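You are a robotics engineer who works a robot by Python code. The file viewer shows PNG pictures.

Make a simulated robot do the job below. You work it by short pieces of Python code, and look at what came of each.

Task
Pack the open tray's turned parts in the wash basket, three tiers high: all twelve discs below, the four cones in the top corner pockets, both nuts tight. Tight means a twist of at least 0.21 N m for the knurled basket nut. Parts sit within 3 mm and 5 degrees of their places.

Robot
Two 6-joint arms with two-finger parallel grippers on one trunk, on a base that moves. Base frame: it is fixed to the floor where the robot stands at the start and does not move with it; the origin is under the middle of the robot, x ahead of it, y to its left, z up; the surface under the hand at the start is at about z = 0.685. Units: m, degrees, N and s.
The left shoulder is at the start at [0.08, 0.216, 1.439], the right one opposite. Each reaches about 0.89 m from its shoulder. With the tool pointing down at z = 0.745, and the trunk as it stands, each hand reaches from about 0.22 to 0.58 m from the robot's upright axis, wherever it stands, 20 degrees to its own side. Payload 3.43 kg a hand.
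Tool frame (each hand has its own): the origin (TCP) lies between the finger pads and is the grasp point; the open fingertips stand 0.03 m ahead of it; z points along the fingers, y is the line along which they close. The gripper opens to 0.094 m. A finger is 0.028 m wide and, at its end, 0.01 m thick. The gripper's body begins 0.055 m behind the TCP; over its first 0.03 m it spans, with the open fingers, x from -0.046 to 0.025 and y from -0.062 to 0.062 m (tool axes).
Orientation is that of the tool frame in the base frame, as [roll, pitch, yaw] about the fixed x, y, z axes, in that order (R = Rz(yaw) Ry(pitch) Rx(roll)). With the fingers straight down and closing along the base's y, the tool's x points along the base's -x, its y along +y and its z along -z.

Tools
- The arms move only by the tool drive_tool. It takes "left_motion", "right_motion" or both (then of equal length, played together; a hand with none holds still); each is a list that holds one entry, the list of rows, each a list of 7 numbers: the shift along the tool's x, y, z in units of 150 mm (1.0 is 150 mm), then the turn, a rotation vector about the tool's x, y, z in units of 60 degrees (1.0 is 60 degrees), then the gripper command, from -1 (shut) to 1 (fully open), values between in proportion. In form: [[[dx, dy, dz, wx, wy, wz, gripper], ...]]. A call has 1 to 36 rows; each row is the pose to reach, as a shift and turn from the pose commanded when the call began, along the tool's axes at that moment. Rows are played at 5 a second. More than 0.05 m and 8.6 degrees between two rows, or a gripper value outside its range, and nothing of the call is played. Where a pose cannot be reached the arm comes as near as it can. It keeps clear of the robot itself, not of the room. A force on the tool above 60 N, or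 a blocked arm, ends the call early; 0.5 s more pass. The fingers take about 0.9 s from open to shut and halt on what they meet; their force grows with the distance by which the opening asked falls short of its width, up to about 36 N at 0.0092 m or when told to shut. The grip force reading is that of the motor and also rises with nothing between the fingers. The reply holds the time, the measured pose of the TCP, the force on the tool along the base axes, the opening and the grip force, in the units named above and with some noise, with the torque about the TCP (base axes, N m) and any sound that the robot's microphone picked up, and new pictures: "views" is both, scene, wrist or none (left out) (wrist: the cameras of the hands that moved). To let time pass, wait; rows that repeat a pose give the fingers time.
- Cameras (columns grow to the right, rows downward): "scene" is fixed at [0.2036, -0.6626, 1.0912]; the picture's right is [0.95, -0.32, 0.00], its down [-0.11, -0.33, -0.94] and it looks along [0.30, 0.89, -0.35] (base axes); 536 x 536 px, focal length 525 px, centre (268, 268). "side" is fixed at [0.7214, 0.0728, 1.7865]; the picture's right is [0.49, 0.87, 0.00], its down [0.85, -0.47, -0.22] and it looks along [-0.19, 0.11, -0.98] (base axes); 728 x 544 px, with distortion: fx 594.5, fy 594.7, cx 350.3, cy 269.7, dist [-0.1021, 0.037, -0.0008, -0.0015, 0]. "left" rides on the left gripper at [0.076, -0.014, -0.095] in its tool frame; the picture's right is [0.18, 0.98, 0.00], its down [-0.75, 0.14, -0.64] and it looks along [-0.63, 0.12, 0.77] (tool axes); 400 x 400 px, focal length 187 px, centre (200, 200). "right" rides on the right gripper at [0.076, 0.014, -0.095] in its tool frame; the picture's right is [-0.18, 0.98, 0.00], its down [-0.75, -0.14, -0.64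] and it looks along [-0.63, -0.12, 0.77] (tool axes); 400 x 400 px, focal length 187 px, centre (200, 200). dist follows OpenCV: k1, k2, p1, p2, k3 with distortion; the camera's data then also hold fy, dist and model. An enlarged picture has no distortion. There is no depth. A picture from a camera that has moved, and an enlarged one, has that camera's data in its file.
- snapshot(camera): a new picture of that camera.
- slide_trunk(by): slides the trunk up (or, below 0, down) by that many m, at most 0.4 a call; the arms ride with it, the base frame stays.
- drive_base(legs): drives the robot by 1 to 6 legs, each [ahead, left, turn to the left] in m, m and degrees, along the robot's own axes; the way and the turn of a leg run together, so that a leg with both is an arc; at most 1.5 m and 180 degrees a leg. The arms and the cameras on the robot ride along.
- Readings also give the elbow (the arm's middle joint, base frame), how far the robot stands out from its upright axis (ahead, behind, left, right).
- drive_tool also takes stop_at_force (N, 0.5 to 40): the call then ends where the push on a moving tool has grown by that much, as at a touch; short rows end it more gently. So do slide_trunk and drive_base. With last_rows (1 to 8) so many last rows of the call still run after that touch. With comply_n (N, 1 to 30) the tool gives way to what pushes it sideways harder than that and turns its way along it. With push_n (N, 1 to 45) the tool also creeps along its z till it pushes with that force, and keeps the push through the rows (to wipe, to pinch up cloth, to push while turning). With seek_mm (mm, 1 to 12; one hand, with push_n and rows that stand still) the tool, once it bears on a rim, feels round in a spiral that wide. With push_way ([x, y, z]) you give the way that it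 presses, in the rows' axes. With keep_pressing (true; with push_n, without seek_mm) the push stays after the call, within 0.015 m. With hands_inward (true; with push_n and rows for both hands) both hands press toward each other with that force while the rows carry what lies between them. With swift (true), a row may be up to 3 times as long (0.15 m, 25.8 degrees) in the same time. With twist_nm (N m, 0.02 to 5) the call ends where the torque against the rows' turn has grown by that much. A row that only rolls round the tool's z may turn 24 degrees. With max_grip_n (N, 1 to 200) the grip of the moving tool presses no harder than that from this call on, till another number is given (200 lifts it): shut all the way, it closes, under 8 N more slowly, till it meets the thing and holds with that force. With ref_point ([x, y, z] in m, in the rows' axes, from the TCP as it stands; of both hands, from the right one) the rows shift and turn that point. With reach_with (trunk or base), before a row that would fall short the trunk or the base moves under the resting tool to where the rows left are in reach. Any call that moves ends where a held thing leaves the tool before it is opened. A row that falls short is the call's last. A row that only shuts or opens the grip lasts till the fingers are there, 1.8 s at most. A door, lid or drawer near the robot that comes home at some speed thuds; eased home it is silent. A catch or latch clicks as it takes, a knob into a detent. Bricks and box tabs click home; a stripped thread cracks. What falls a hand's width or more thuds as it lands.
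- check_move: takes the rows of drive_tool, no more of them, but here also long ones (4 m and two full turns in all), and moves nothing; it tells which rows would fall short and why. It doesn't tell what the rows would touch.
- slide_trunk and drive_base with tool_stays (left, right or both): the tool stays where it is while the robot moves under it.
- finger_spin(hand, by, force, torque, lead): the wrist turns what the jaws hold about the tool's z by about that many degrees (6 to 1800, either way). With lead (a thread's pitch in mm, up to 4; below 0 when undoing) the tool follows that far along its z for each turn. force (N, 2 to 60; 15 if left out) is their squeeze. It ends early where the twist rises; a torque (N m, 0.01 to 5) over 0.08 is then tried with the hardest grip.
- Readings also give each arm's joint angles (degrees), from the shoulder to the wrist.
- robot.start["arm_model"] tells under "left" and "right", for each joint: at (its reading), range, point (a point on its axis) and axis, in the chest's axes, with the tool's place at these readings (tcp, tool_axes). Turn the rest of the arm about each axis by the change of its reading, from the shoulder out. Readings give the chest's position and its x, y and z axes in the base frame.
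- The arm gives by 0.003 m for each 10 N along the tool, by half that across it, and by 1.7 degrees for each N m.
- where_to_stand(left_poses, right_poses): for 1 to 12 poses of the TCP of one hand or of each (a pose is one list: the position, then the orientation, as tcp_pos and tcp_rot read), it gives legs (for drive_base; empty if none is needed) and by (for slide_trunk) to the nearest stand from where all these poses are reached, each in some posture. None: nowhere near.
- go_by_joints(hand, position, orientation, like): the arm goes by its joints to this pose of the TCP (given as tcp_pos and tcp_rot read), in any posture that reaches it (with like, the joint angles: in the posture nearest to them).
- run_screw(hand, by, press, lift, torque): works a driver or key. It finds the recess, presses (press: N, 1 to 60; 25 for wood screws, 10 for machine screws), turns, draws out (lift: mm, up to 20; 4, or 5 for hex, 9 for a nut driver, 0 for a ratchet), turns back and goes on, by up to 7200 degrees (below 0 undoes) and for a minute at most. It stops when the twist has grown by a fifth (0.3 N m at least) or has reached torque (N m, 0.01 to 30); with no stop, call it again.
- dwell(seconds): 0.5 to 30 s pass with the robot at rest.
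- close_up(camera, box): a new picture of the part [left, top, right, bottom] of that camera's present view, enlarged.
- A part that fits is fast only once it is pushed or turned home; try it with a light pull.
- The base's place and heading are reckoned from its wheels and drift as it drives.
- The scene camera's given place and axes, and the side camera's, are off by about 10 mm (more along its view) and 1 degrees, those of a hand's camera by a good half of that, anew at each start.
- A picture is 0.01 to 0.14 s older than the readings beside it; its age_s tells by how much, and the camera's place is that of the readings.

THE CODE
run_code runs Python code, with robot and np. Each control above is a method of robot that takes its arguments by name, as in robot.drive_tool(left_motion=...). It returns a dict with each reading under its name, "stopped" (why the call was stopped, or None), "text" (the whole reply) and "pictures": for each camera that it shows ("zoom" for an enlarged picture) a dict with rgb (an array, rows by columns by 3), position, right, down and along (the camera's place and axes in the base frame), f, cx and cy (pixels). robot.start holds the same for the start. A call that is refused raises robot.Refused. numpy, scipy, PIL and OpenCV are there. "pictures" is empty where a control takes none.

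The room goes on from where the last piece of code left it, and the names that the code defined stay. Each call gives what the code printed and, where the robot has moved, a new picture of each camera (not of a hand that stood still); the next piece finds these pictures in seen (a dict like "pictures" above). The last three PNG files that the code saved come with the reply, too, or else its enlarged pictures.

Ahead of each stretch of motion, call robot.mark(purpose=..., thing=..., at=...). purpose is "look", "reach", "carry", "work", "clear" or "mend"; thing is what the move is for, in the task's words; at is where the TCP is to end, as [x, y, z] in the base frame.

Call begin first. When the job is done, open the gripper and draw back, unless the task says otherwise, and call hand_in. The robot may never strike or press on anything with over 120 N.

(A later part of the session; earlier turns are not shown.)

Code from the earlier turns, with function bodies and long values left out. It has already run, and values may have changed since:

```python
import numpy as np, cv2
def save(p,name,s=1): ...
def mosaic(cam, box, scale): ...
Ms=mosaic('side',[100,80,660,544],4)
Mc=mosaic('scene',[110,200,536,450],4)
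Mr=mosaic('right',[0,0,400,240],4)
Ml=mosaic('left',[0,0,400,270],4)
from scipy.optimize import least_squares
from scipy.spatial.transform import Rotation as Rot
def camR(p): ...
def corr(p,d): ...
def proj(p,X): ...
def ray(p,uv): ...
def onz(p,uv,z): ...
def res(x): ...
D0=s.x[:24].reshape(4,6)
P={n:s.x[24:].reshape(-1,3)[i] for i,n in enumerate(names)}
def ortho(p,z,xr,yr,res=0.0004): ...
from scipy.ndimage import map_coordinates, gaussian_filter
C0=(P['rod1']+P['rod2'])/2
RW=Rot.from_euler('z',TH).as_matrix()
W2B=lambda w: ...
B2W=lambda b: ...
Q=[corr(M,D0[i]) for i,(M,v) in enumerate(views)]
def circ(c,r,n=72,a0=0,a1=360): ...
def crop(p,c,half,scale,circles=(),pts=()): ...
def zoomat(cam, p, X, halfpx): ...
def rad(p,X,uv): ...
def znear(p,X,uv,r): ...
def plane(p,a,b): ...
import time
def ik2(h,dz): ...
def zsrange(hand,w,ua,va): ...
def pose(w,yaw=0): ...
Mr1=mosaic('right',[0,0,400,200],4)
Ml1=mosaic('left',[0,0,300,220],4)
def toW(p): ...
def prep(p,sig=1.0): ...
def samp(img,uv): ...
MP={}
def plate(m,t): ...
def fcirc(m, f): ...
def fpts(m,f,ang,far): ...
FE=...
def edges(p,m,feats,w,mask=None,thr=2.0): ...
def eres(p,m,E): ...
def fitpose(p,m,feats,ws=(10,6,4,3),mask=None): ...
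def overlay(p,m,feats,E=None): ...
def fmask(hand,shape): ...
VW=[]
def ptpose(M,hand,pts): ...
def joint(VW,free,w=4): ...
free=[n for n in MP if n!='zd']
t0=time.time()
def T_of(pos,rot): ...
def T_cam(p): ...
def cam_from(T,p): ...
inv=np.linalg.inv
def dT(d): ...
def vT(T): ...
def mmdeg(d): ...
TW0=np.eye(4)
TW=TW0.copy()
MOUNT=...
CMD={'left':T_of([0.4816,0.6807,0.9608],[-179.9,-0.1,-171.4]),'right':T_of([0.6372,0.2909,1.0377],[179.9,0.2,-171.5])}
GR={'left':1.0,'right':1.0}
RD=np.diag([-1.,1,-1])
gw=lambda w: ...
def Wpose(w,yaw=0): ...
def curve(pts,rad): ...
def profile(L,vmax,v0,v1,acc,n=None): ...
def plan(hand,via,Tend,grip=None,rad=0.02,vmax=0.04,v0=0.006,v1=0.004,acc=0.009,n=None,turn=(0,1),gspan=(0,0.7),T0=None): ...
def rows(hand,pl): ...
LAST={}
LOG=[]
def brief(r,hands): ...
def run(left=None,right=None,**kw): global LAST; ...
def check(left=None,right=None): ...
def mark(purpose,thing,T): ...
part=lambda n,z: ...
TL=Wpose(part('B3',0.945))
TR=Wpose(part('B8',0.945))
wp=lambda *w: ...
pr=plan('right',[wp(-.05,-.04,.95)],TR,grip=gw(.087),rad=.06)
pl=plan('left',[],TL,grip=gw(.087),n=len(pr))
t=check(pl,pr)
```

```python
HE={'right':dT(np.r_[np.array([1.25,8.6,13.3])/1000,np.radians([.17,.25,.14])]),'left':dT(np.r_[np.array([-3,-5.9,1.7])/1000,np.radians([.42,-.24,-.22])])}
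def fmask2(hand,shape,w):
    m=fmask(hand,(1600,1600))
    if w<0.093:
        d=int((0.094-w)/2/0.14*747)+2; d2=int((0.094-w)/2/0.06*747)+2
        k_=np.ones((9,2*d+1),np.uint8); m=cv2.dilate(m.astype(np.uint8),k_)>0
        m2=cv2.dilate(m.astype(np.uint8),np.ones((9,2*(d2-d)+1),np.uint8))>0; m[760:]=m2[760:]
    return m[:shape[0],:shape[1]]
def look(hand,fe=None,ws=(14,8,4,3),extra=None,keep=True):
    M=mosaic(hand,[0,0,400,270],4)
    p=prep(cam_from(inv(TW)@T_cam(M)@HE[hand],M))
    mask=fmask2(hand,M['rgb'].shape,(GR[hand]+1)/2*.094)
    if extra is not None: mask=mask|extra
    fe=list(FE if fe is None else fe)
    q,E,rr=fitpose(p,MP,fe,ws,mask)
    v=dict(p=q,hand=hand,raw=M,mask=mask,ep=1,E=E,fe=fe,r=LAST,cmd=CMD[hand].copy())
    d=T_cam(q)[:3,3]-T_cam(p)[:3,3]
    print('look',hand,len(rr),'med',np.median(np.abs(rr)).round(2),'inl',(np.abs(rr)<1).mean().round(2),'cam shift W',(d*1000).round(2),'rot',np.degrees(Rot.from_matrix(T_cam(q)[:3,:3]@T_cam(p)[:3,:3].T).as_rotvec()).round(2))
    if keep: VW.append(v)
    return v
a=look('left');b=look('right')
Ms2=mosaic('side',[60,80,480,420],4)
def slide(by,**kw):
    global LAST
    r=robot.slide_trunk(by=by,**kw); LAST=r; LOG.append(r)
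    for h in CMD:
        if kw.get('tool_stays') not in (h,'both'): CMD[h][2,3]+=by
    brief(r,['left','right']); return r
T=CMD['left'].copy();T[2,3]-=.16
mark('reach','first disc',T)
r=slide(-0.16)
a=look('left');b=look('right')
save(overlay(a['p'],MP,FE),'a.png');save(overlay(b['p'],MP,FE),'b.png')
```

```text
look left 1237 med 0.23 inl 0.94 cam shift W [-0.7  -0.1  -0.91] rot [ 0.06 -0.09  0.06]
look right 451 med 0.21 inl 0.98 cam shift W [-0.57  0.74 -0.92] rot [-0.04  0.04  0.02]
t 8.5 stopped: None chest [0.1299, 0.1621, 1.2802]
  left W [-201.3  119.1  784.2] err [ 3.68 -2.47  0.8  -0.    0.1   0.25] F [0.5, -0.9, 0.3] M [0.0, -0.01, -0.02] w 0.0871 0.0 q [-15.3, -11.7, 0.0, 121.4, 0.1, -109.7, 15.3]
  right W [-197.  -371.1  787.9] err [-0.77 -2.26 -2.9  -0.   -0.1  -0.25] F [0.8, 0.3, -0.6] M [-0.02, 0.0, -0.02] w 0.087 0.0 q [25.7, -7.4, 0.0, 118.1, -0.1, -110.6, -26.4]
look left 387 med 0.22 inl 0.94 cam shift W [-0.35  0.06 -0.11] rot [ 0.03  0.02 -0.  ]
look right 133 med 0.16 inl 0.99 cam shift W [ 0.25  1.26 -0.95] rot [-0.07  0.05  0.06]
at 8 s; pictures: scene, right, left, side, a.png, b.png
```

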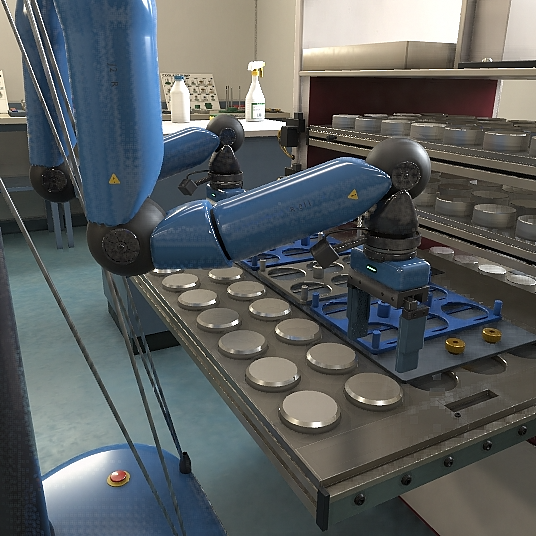

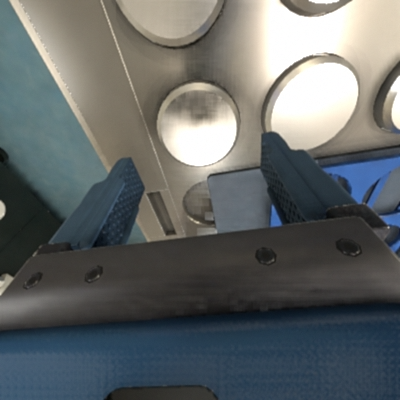

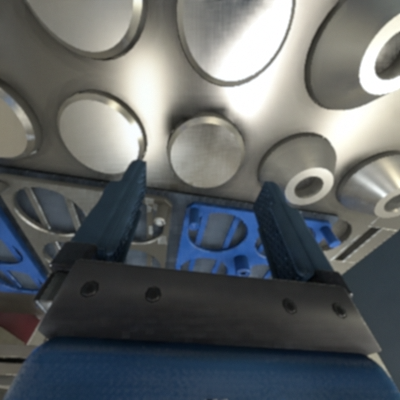

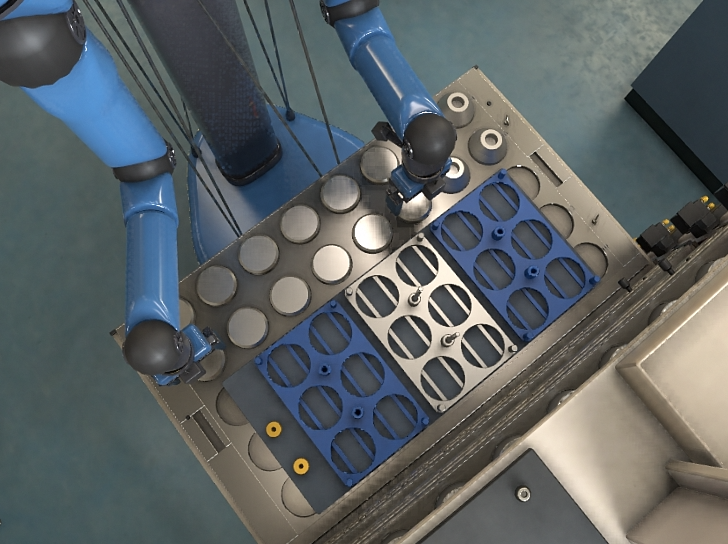

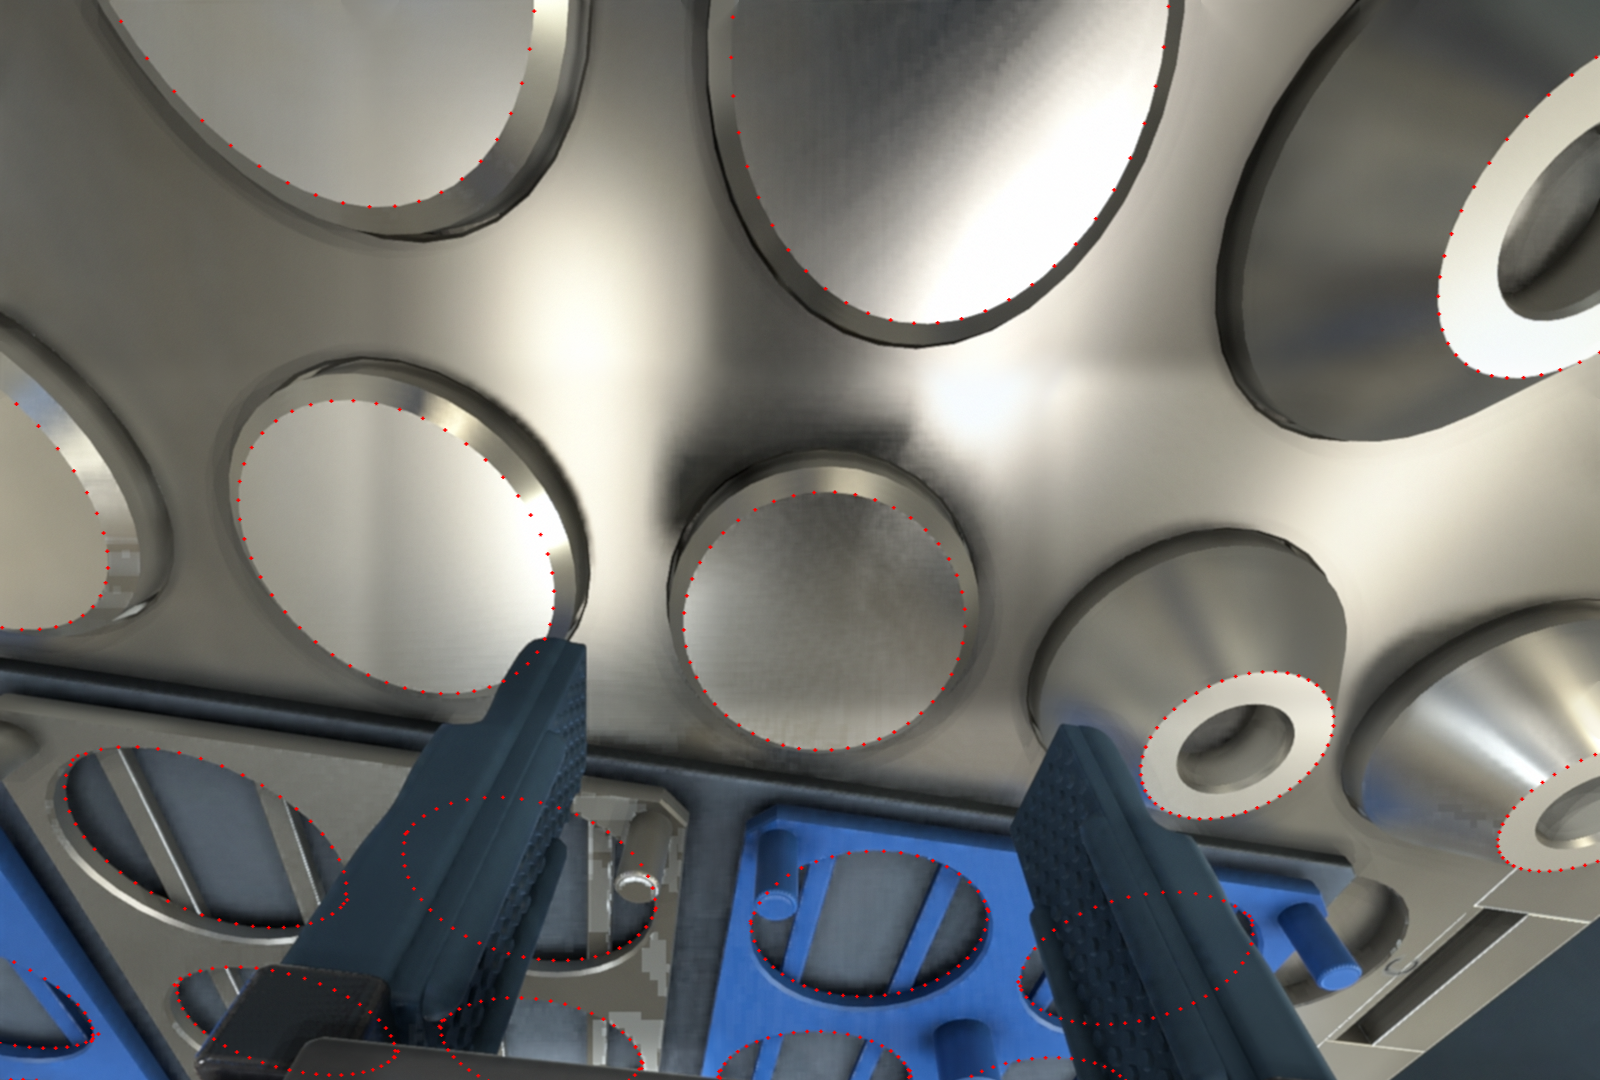

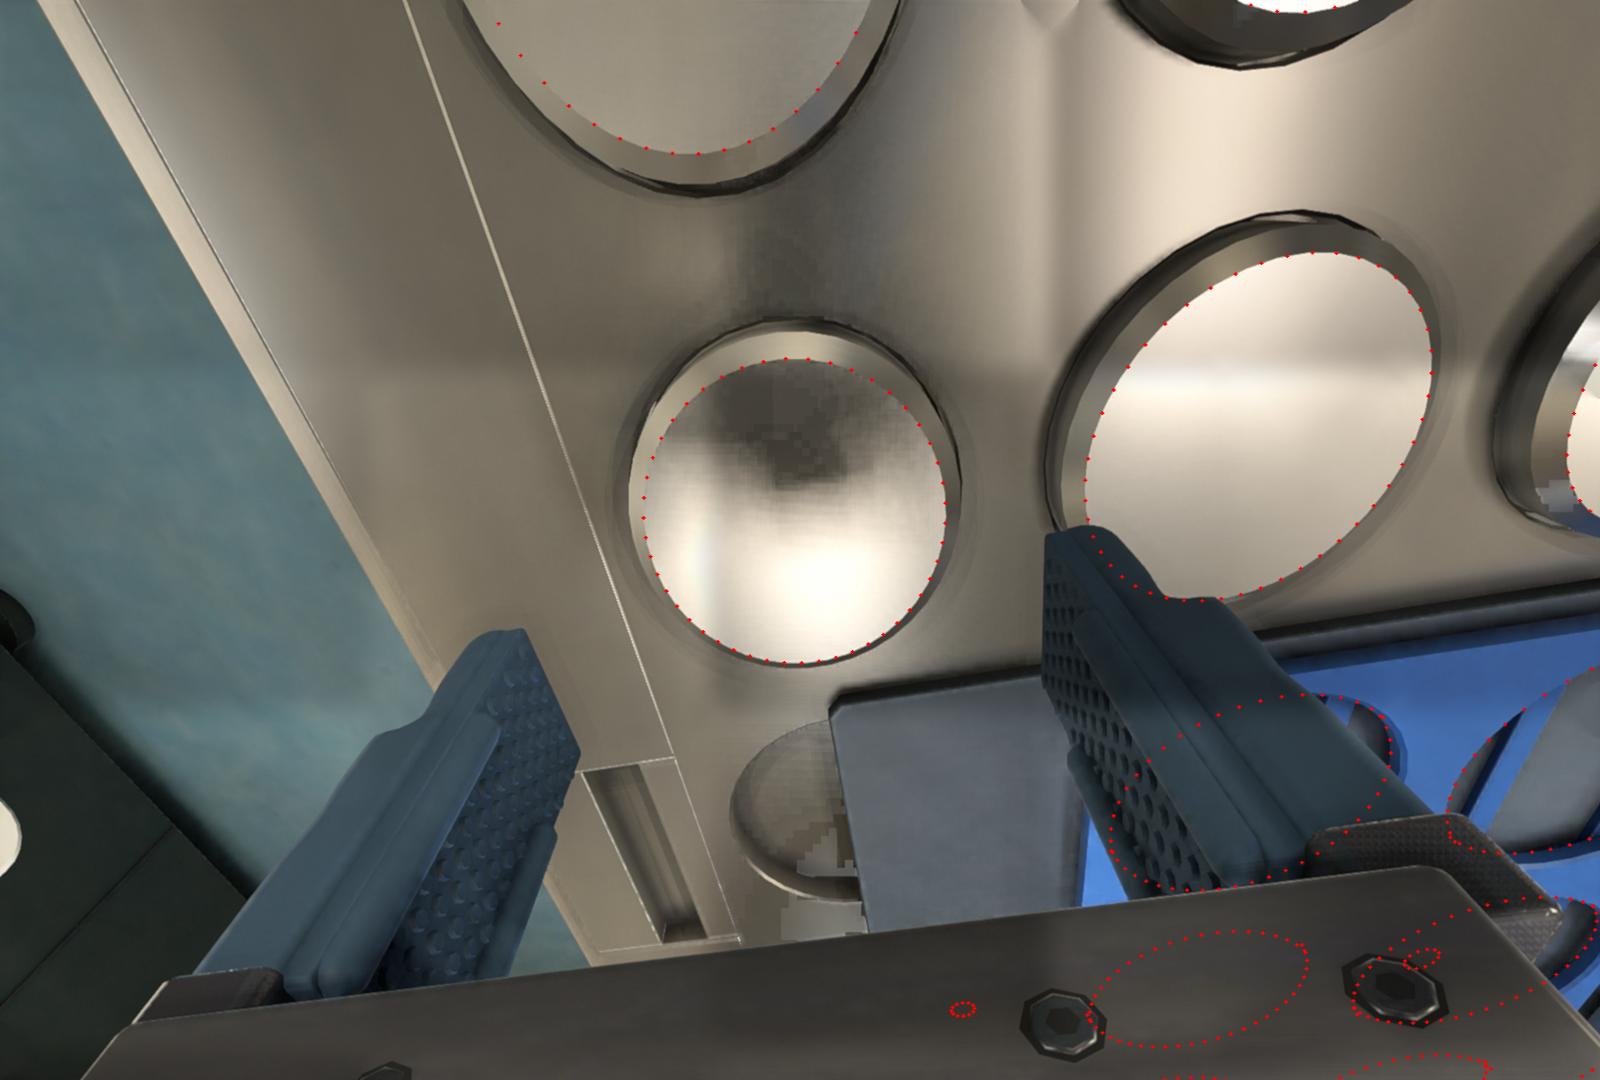

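```python
def nommount(h):
    v=np.mean([vT(inv(MOUNT[h][0])@m) for m in MOUNT[h]],0); return MOUNT[h][0]@dT(v)
for h in ('left','right'):
    MOUNT[h].append(inv(T_of(LAST[h+'_tcp_pos'],LAST[h+'_tcp_rot']))@T_cam(seen[h])); print(h,nommount(h)[:3])
def tips(w): return np.array([[x,y*w/2,.03] for y in (-1,1) for x in (.014,-.014)])
def app(T,X): return np.asarray(X)@T[:3,:3].T+T[:3,3]
ims=[]
for v in (a,b):
    h=v['hand']; Tt=T_cam(v['p'])@inv(nommount(h)@HE[h]); print(h,'tcp in W',Tt[:3,3], np.degrees(Rot.from_matrix(Tt[:3,:3]@RD).as_rotvec()))
    X=app(Tt,tips(.087)); print(proj(v['p'],X))
    ims.append(np.hstack([crop(v['p'],X[:2].mean(0),100,3,pts=X),crop(v['p'],X[2:].mean(0),100,3,pts=X)]))
    v['Tt']=Tt
save(np.vstack(ims),'a.png')
# fixed cameras in the work frame
def fixedcam(name):
    v=VW[0 if name=='side' else 1]; return cam_from(T_cam(v['p']),robot.start['pictures'][name])
def fz(name,X,half):
    c=fixedcam(name); z=zoomat(name,c,X,half); return cam_from(T_cam(c),z)
X=app(b['Tt'],tips(.087)); z=fz('scene',X.mean(0),45); 
X2=app(a['Tt'],tips(.087)); z2=fz('side',X2.mean(0),50); z3=fz('side',X.mean(0),50)
save(np.hstack([crop(z,X.mean(0),260,1.5,pts=X),crop(z2,X2.mean(0),260,1.5,pts=X2)]),'b.png')
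```

```text
left [[ 0.183  -0.7532 -0.6319  0.0758]
 [ 0.9831  0.1404  0.1173 -0.0148]
 [ 0.0003 -0.6427  0.7661 -0.0947]]
right [[-0.1837 -0.7542 -0.6305  0.0763]
 [ 0.983  -0.1392 -0.1199  0.0151]
 [ 0.0027 -0.6418  0.7669 -0.0951]]
left tcp in W [-0.2016  0.1196  0.784 ] [ 0.0231  0.0855 -0.2559]
[[ 594.1845  622.0983]
 [ 592.7094  750.6179]
 [1065.8125  701.9751]
 [1011.7637  813.5989]]
right tcp in W [-0.1968 -0.3703  0.7872] [-0.0854 -0.0664  0.2991]
[[ 523.0944  607.2154]
 [ 582.52    738.3298]
 [1037.5795  513.2852]
 [1034.9259  666.1676]]
at 8 s; pictures: a.png, b.png
```

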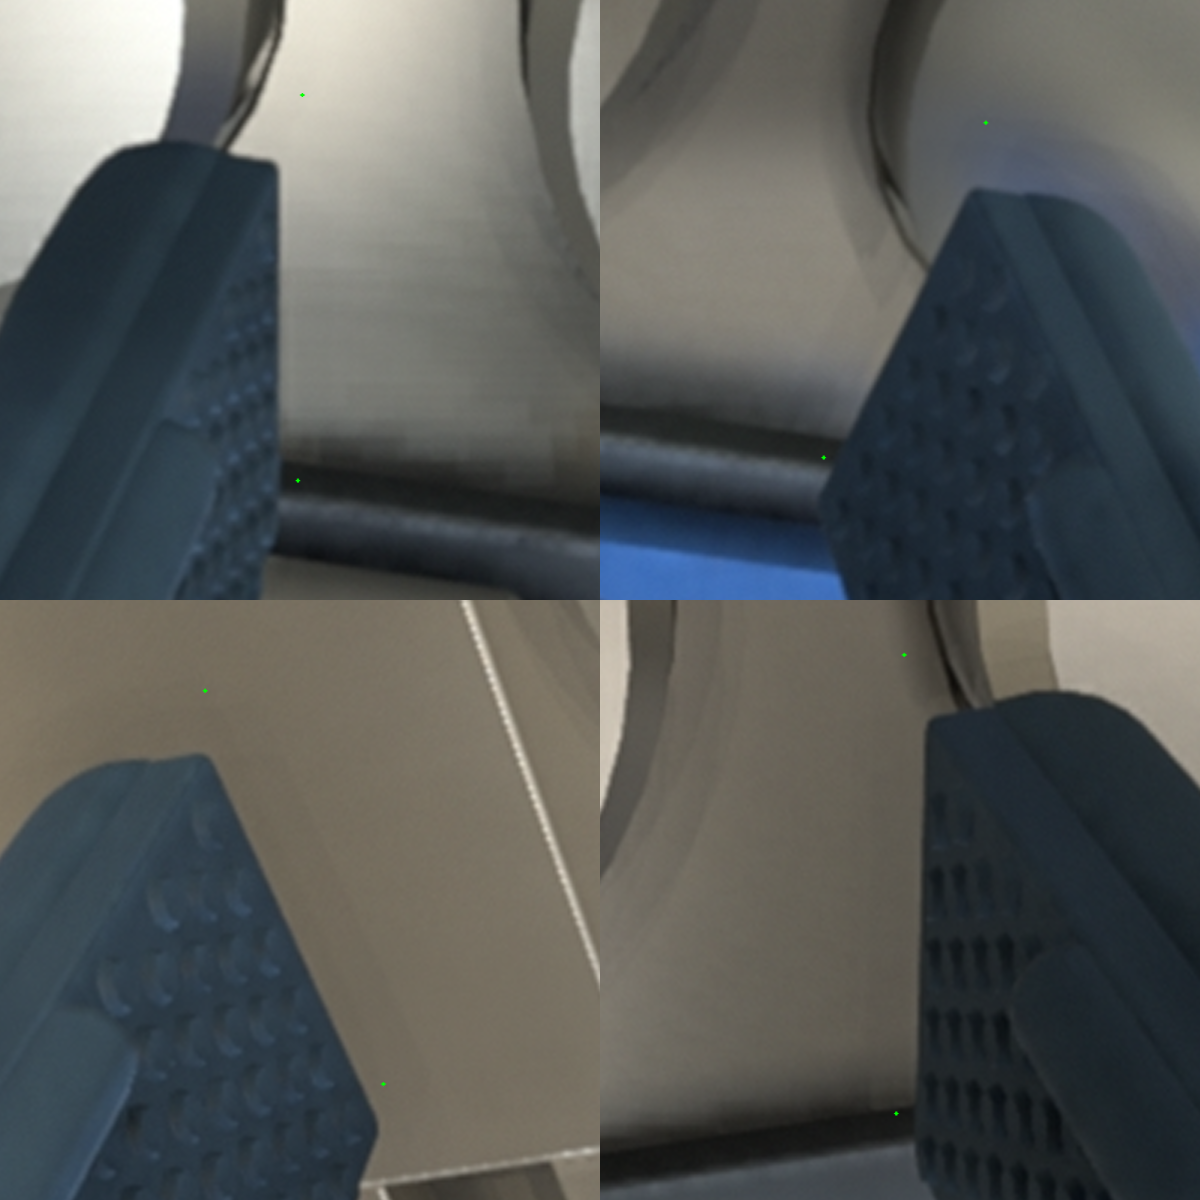

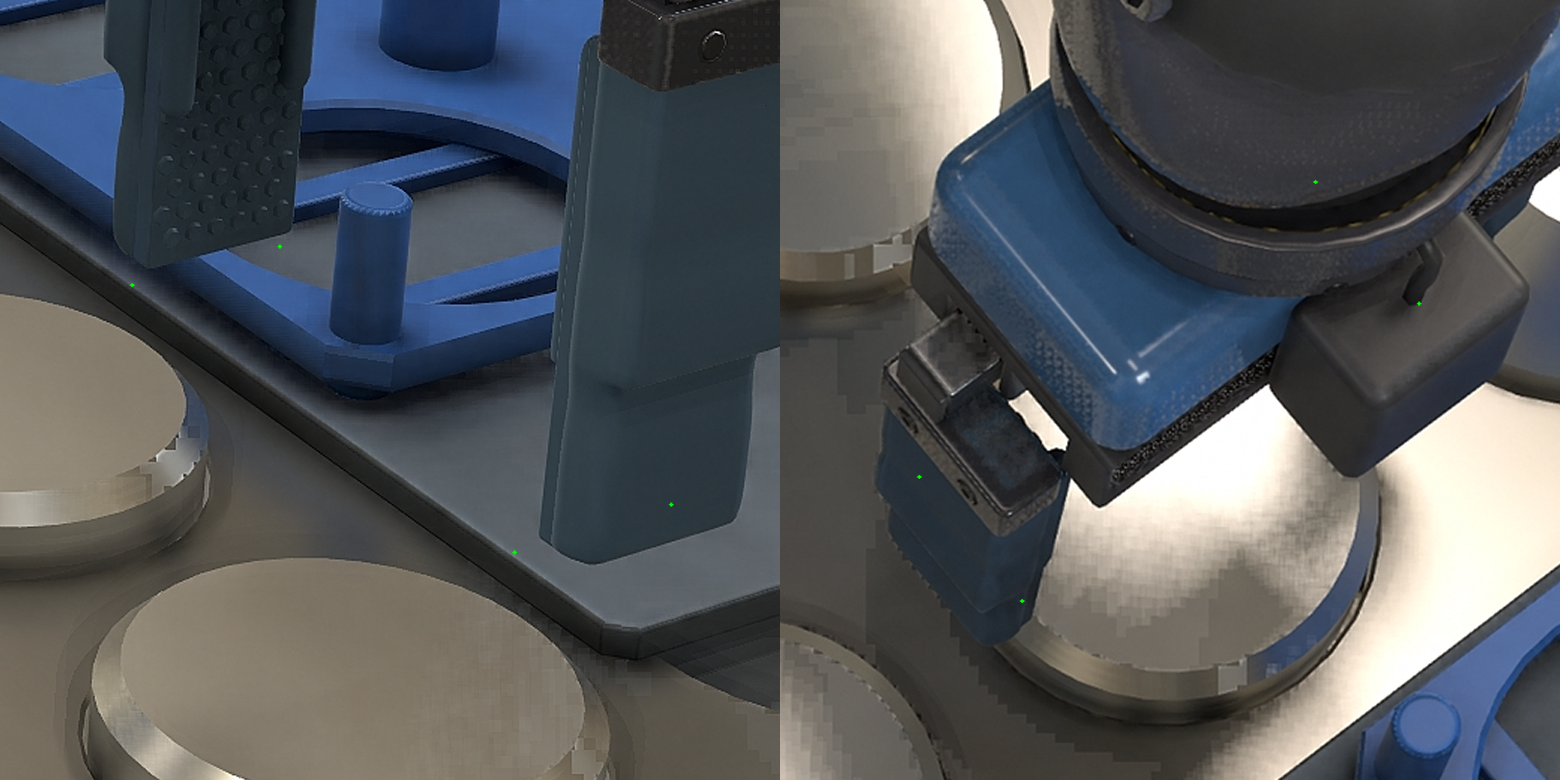

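```python
gl=np.array([(302,95),(298,481),(986,122),(823,457)]);al=np.array([(279,162),(278,535),(976,188),(819,497)])
gr=np.array([(205,691),(383,1084),(904,655),(896,1113)]);ar=np.array([(208,755),(379,1128),(927,717),(915,1172)])
ul=proj(a['p'],app(a['Tt'],tips(.087)))+(al-gl)/3; ur=proj(b['p'],app(b['Tt'],tips(.087)))+(ar-gr)/3
us=proj(z,X.mean(0))+(np.array([(541,539),(150,267),(292,229)])-390)/1.5
def f(x):
    tp=np.array([[s*x[6],y*x[7]/2,.03] for y in (-1,1) for s in (1,-1)])
    return np.r_[(proj(a['p'],app(a['Tt'],tp+x[:3]))-ul).ravel(),(proj(b['p'],app(b['Tt'],tp+x[3:6]))-ur).ravel(),(proj(z,app(b['Tt'],tp+x[3:6])[[0,2,3]])-us).ravel()]
s=least_squares(f,[0,0,0,0,0,0,.014,.087],x_scale=1e-3);print(s.x*1000,s.fun.round(1))
print(np.sqrt(np.diag(inv(s.jac.T@s.jac)))*1000)
OFF={'left':s.x[:3],'right':s.x[3:6]}
```

```text
[-3.7177 -0.1548 -1.0965 -3.0019 -0.0451 -1.7077 13.7629 88.7025] [ 0.3 -0.1  0.2 -1.6 -0.1 -0.8 -0.4  2.7 -0.9  1.   0.2  2.4 -0.2  2.3  0.2 -2.6 -1.6 -0.1 -1.9  0.8 -0.2  1.2]
[0.2533 0.107  0.3582 0.1176 0.0812 0.1533 0.0721 0.1859]
at 8 s; pictures: none, as the robot has not moved
```

```python
NM={h:nommount(h) for h in MOUNT}
OFF={'left':np.array([-3.5,-.15,-1.4])/1000,'right':np.array([-3.05,-.05,-1.65])/1000}
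CT={h:inv(dT(np.r_[OFF[h],0,0,0]))@NM[h]@HE[h] for h in NM}   # true camera in tool frame
def tcpW(v): return T_cam(v['p'])@inv(CT[v['hand']])
def showT(T): return mmdeg(np.r_[T[:3,3],Rot.from_matrix(T[:3,:3]@RD).as_rotvec()])
def sync(v,rot=True):
    h=v['hand'];T=TW@tcpW(v); print('sync',h,showT(tcpW(v)),'was',showT(inv(TW)@CMD[h]))
    if rot: CMD[h]=T
    else: CMD[h][:3,3]=T[:3,3]
sync(a);sync(b)
def brief(r,hands):
    print('t',r.get('time'),'stopped:',r['stopped'],'chest z',r['chest position'][2])
    for h in hands:
        T=measW(r,h)
        print(' ',h,'W',showT(T),'err',((T[:3,3]-(inv(TW)@CMD[h])[:3,3])*1000).round(1),'F',r[h+'_force'],'M',r[h+'_ft_torque'],'w',r[h+'_width'],r[h+'_grip_force'],'q',r[h+'_joint angles'])
    keys=('time','left_','right_','trunk travel','robot x','stands out','chest ','left joints','right joints')
    for l in r['text'].split('\n'):
        if not l.startswith(keys): print('  >',l)
BIAS={h:np.zeros(3) for h in NM}
def measW(r,h):
    p=r['pictures'].get(h)
    if p is not None: T=inv(TW)@T_cam(p)@HE[h]@inv(CT[h])
    else: T=inv(TW)@T_of(r[h+'_tcp_pos'],r[h+'_tcp_rot'])@dT(np.r_[OFF[h],0,0,0])
    T[:3,3]+=BIAS[h]; return T
BIAS['left']=np.array([-.35,.06,-.11])/1000;BIAS['right']=np.array([.25,1.26,-.95])/1000
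def run(left=None,right=None,**kw):
    global LAST
    a={}; pls={h:p for h,p in (('left',left),('right',right)) if p is not None}
    for h,p in pls.items(): a[h+'_motion']=rows(h,p)
    kw.setdefault('views','wrist')
    r=robot.drive_tool(**a,**kw); LAST=r; LOG.append(r)
    for h,p in pls.items(): CMD[h]=p[-1][0].copy(); GR[h]=p[-1][1]
    brief(r,pls)
    if r['stopped']:
        for h in pls: CMD[h]=TW@measW(r,h)
    return r
def go(h,pl,**kw): return run(**{h:pl},**kw)
def hold(h,g,n=1): return [(CMD[h].copy(),g)]*n
T=Wpose(part('B3',.7282))
mark('reach','disc',T)
Tm=Wpose(part('B3',.750))
r=go('left',plan('left',[Tm[:3,3]],T,vmax=.02),stop_at_force=8)
z=fz('side',part('B3',.70),50)
```

```text
sync left [-198.06  119.42  785.43    0.02    0.09   -0.26] was [-197.58  121.52  785.     -0.      0.      0.  ]
sync right [-193.76 -370.35  788.86   -0.09   -0.07    0.3 ] was [-197.79 -368.88  785.     -0.      0.      0.  ]
t 11.3 stopped: None chest z 1.2801
  left W [-197.09  119.28  727.49    0.01    0.19    0.08] err [ 0.5 -2.2 -0.7] F [1.5, 0.2, -0.8] M [0.02, -0.03, 0.04] w 0.0871 0.0 q [-14.9, -12.7, 0.0, 111.7, 0.0, -99.1, 15.4]
at 11 s; pictures: scene, left, side, 220_zoom.png
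```

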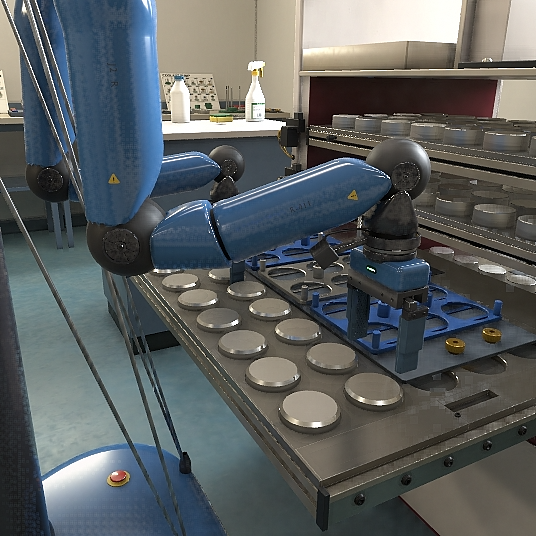

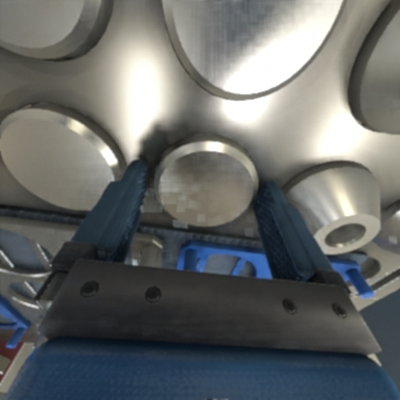

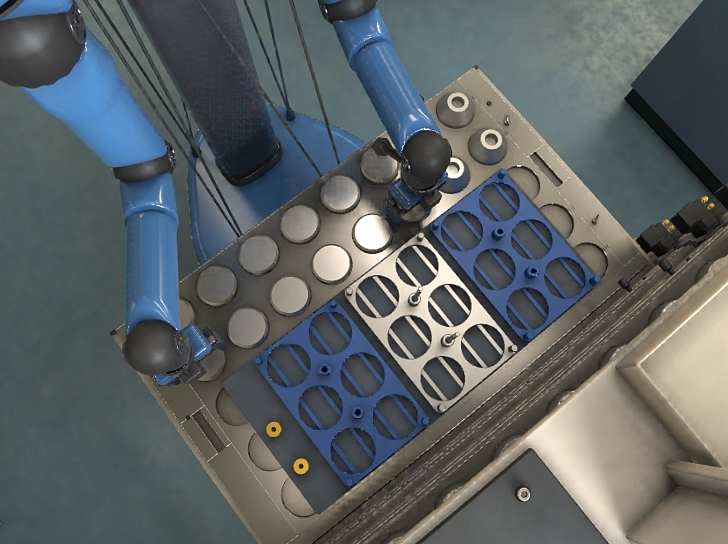

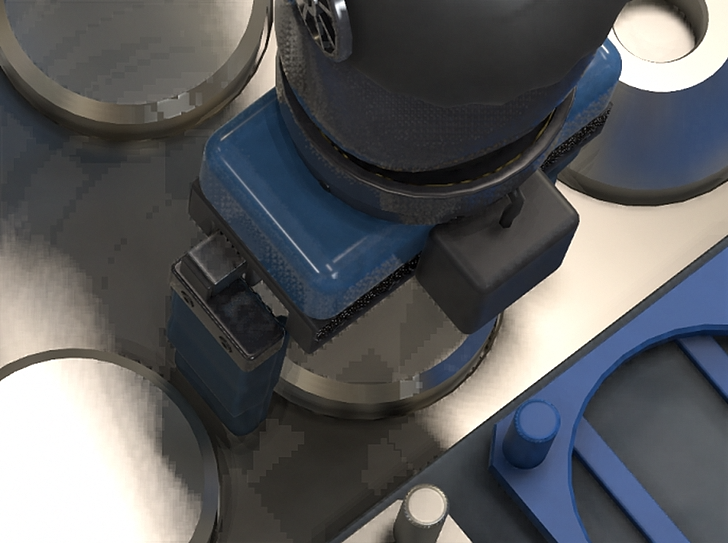

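```python
print(LAST['text'])
v=look('left'); print(showT(tcpW(v)), showT(inv(TW)@T_of(LAST['left_tcp_pos'],LAST['left_tcp_rot'])@dT(np.r_[OFF['left'],0,0,0])))
save(overlay(v['p'],MP,FE),'a.png')
AM=robot.start['arm_model']
def fk(h,q,r):
    m=AM[h];T=np.eye(4)
    for i in range(7):
        ax=np.array(m['axis'][i]);
        if np.linalg.norm(ax)<.5: continue
        R=Rot.from_rotvec(ax/np.linalg.norm(ax)*np.radians(q[i]-m['at'][i])).as_matrix();p=np.array(m['point'][i])
        A=np.eye(4);A[:3,:3]=R;A[:3,3]=p-R@p;T=T@A
    B=np.eye(4);B[:3,:3]=np.array(m['tool_axes']).T;B[:3,3]=m['tcp']
    C=np.eye(4);C[:3,:3]=np.array(r['chest axes']).T;C[:3,3]=r['chest position']
    return C@T@B
for r in LOG: print(showT(inv(TW)@fk('left',r['left_joint angles'],r)),showT(inv(TW)@T_of(r['left_tcp_pos'],r['left_tcp_rot'])),r['chest position'],r['chest axes'][0],r['robot x, y, heading'])
```

```text
time: 11.3
left_tcp_pos: [0.4502, 0.3556, 0.7254]
left_tcp_rot: [180.0, -0.1, -171.0]
left_force: [1.5, 0.2, -0.8]
left_ft_torque: [0.02, -0.03, 0.04]
left_width: 0.0871
left_grip_force: 0.0
left_joint angles: [-14.9, -12.7, 0.0, 111.7, 0.0, -99.1, 15.4]
left_elbow: [0.1343, 0.3915, 0.9175]
right_tcp_pos: [0.5285, -0.1289, 0.7877]
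right_tcp_rot: [-180.0, 0.0, -170.9]
right_force: [-0.1, 0.2, 0.2]
right_ft_torque: [0.0, -0.03, -0.02]
right_width: 0.087
right_grip_force: 0.0
right_joint angles: [25.7, -7.4, 0.0, 118.0, -0.1, -110.5, -26.4]
right_elbow: [0.2303, -0.0377, 0.9127]
left joints allow a turn about the tool's z of: [180.0, -150.0]
trunk travel left (down, up): [-0.61, 0.23]
robot x, y, heading: [0.1246, 0.1617, 8.6]
stands out: [0.402, 0.399, 0.361, 0.405]
chest position: [0.1302, 0.1621, 1.2801]
chest axes: [[0.989, 0.1477, -0.0001], [-0.1477, 0.989, 0.0], [0.0001, 0.0, 1.0]]
look left 177 med 0.26 inl 0.94 cam shift W [ 0.24  1.42 -0.52] rot [ 0.02 -0.    0.16]
[-196.55  120.89  727.09    0.03    0.19    0.24] [-195.94  120.15  726.79   -0.      0.1     0.15]
[-199.61  118.55  942.38    0.05    0.09   -0.35] [-200.94  119.81  943.      0.      0.1    -0.25] [0.1315, 0.1617, 1.4372] [0.989, 0.1478, -0.0001] [0.1246, 0.1617, 8.6]
[-200.65  119.14  785.42   -0.08    0.     -0.39] [-201.26  119.05  784.2     0.      0.1    -0.25] [0.1299, 0.1621, 1.2802] [0.989, 0.1477, 0.0001] [0.1246, 0.1617, 8.6]
[-198.57  120.94  726.87    0.04    0.09    0.14] [-199.45  120.29  725.4    -0.      0.1     0.15] [0.1302, 0.1621, 1.2801] [0.989, 0.1477, -0.0001] [0.1246, 0.1617, 8.6]
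at 11 s; pictures: a.png
```

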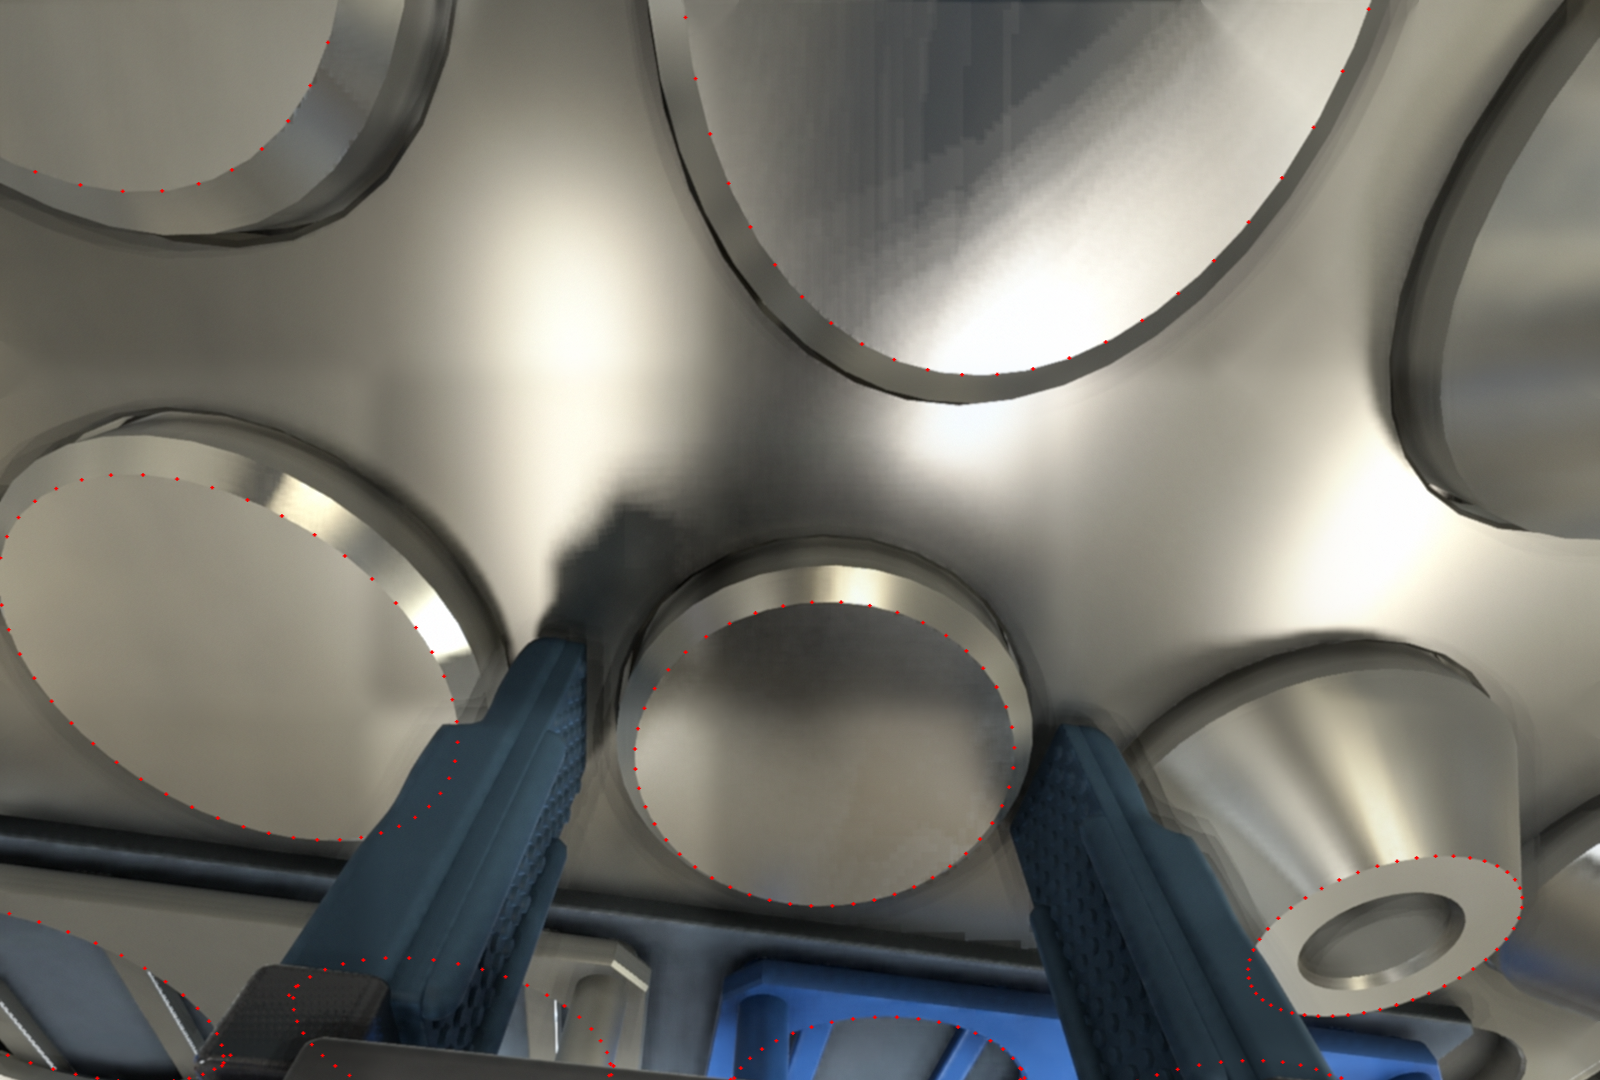

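```python
RODS=[np.array([-.0475,0]),np.array([.0475,0])]; ZROD=.834
def clear(h,pl,held=True,T0=None):
    best=(1,None); prev=CMD[h] if T0 is None else T0
    sy=-.014 if h=='left' else .014
    for T,g in pl:
        for t in np.linspace(0,1,6):
            Tw=inv(TW)@(prev@dT(vT(inv(prev)@T)*t)); w=max((g+1)/2*.094,.076 if held else 0)/2
            boxes=[(-.018,.018,w,w+.019,.03),(-.018,.018,-w-.019,-w,.03),(-.025,.025,-.062,.062,-.055),(-.046,0,-.024,.024,-.055),(.05,.10,sy-.02,sy+.02,-.075)]
            for rd in RODS:
                p=app(inv(Tw),np.r_[rd,ZROD])
                for x0,x1,y0,y1,z1 in boxes:
                    d=np.linalg.norm([max(x0-p[0],0,p[0]-x1),max(y0-p[1],0,p[1]-y1),max(p[2]-z1,0)])-.004
                    if d<best[0]: best=(round(d,4),(x0,y0,z1),Tw[:3,3].round(3))
                if held:
                    d=np.hypot(np.hypot(p[0],p[1])-.038,max(p[2]-.04,0))-.004
                    if d<best[0]: best=(round(d,4),'part',Tw[:3,3].round(3))
        prev=T
    return best
sync(v,rot=False)
mark('reach','disc',CMD['left'])
r=go('left',hold('left',-1))
FE.remove(('disc','B3'))
T=Wpose([.095,.0475,.766])
pl=plan('left',[wp(part('B3',.795)),wp(.095,.10,.795),wp(.095,.0475,.795)],T,rad=[.04,.04,.02],v0=.004)
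print(len(pl),clear('left',pl)); t=check(pl)
```

```text
sync left [-196.55  120.89  727.09    0.03    0.19    0.24] was [-197.58  121.52  728.2     0.      0.     -0.  ]
t 12.5 stopped: None chest z 1.2801
  left W [-196.93  119.45  727.14    0.09    0.17    0.05] err [-0.4 -1.4  0.1] F [0.2, 0.6, 0.7] M [-0.09, 0.06, 0.01] w 0.0748 35.2 q [-15.0, -12.7, 0.0, 111.7, 0.0, -99.1, 15.4]
14 (np.float64(0.0114), (0.05, -0.034, -0.075), array([0.095, 0.047, 0.766]))
check: every row is in reach
at 13 s; pictures: scene, left, side
```

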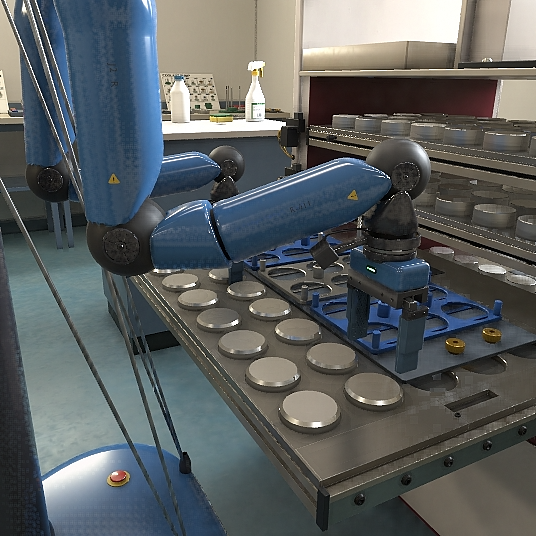

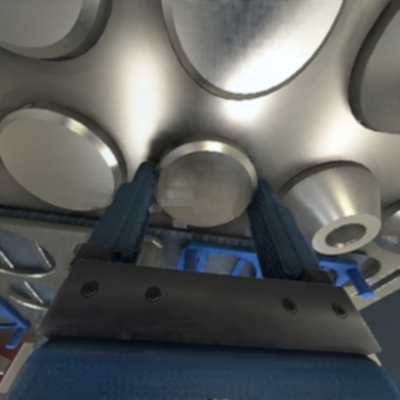

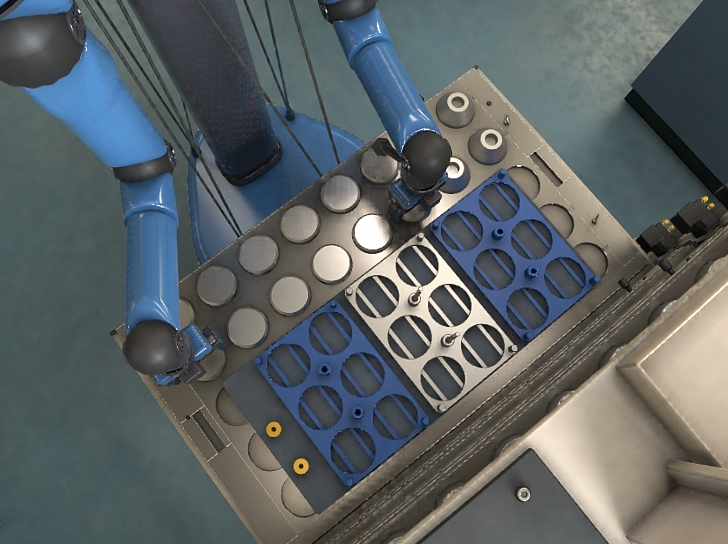

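```python
def heldmask(h,z0=0.0195):
    p=cam_from(CT[h],VW[-1]['p']); m=np.zeros((1080,1600),np.uint8)
    pts=np.vstack([proj(p,circ([0,0,zz],.042)) for zz in (z0,.045)])
    cv2.fillConvexPoly(m,cv2.convexHull(pts.astype(np.int32)),1); return m>0
def inhand(v,kind='disc'):
    # fit the held part's top circle in the tool frame (x, y, z, two tilts)
    h=v['hand']; p=cam_from(CT[h],v['p']); r=MP['rd'] if kind=='disc' else MP['rc']
    T=dT(np.r_[0,0,.0192 if kind=='disc' else -.0037,0,0,0]); m={'Hu':0,'Hv':0,'Hz':0,'Hr':r}
    x=np.zeros(5)
    for w in (14,8,4,3):
        q=cam_from(inv(T@dT(np.r_[x,0]))@CT[h],p)
        E=edges(q,m,[('c','H')],w,None,thr=1.2)
        s=least_squares(lambda d:np.r_[eres(cam_from(inv(T@dT(np.r_[d,0]))@CT[h],p),m,E),d[3:]/.02],x,loss='cauchy',f_scale=max(w/5,.6),x_scale=1e-3); x=s.x
    Th=T@dT(np.r_[x,0]); rr=s.fun[:-2]
    print('in hand',mmdeg(vT(Th)),'n',len(rr),'inl',(np.abs(rr)<1).mean().round(2))
    v['Th']=Th; c=(tcpW(v)@Th); print('part top in W',showT(c)); return c
mark('carry','disc',Wpose([.095,.0475,.745]))
r=go('left',pl)
v=look('left',extra=heldmask('left')); c=inhand(v); print(showT(tcpW(v)))
save(overlay(v['p'],MP,FE),'a.png')
z=fz('scene',c[:3,3],40)
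```

```text
t 15.8 stopped: None chest z 1.2801
  left W [ 91.72  47.06 768.53   0.19  -0.1    0.16] err [-3.3 -0.4  2.5] F [-0.3, -0.4, -2.5] M [-0.04, -0.01, 0.0] w 0.0748 35.6 q [-14.5, 39.0, 0.0, 48.8, -0.2, -87.6, 15.0]
look left 127 med 0.65 inl 0.67 cam shift W [ 0.66  0.18 -0.92] rot [0.15 0.08 0.01]
in hand [ 0.94 -0.09 18.45  0.07 -0.11  0.  ] n 60 inl 0.97
part top in W [ 91.66  47.45 749.22   0.28  -0.12   0.17]
[ 92.6   47.42 767.66   0.35  -0.02   0.17]
at 16 s; pictures: scene, left, side, a.png
```

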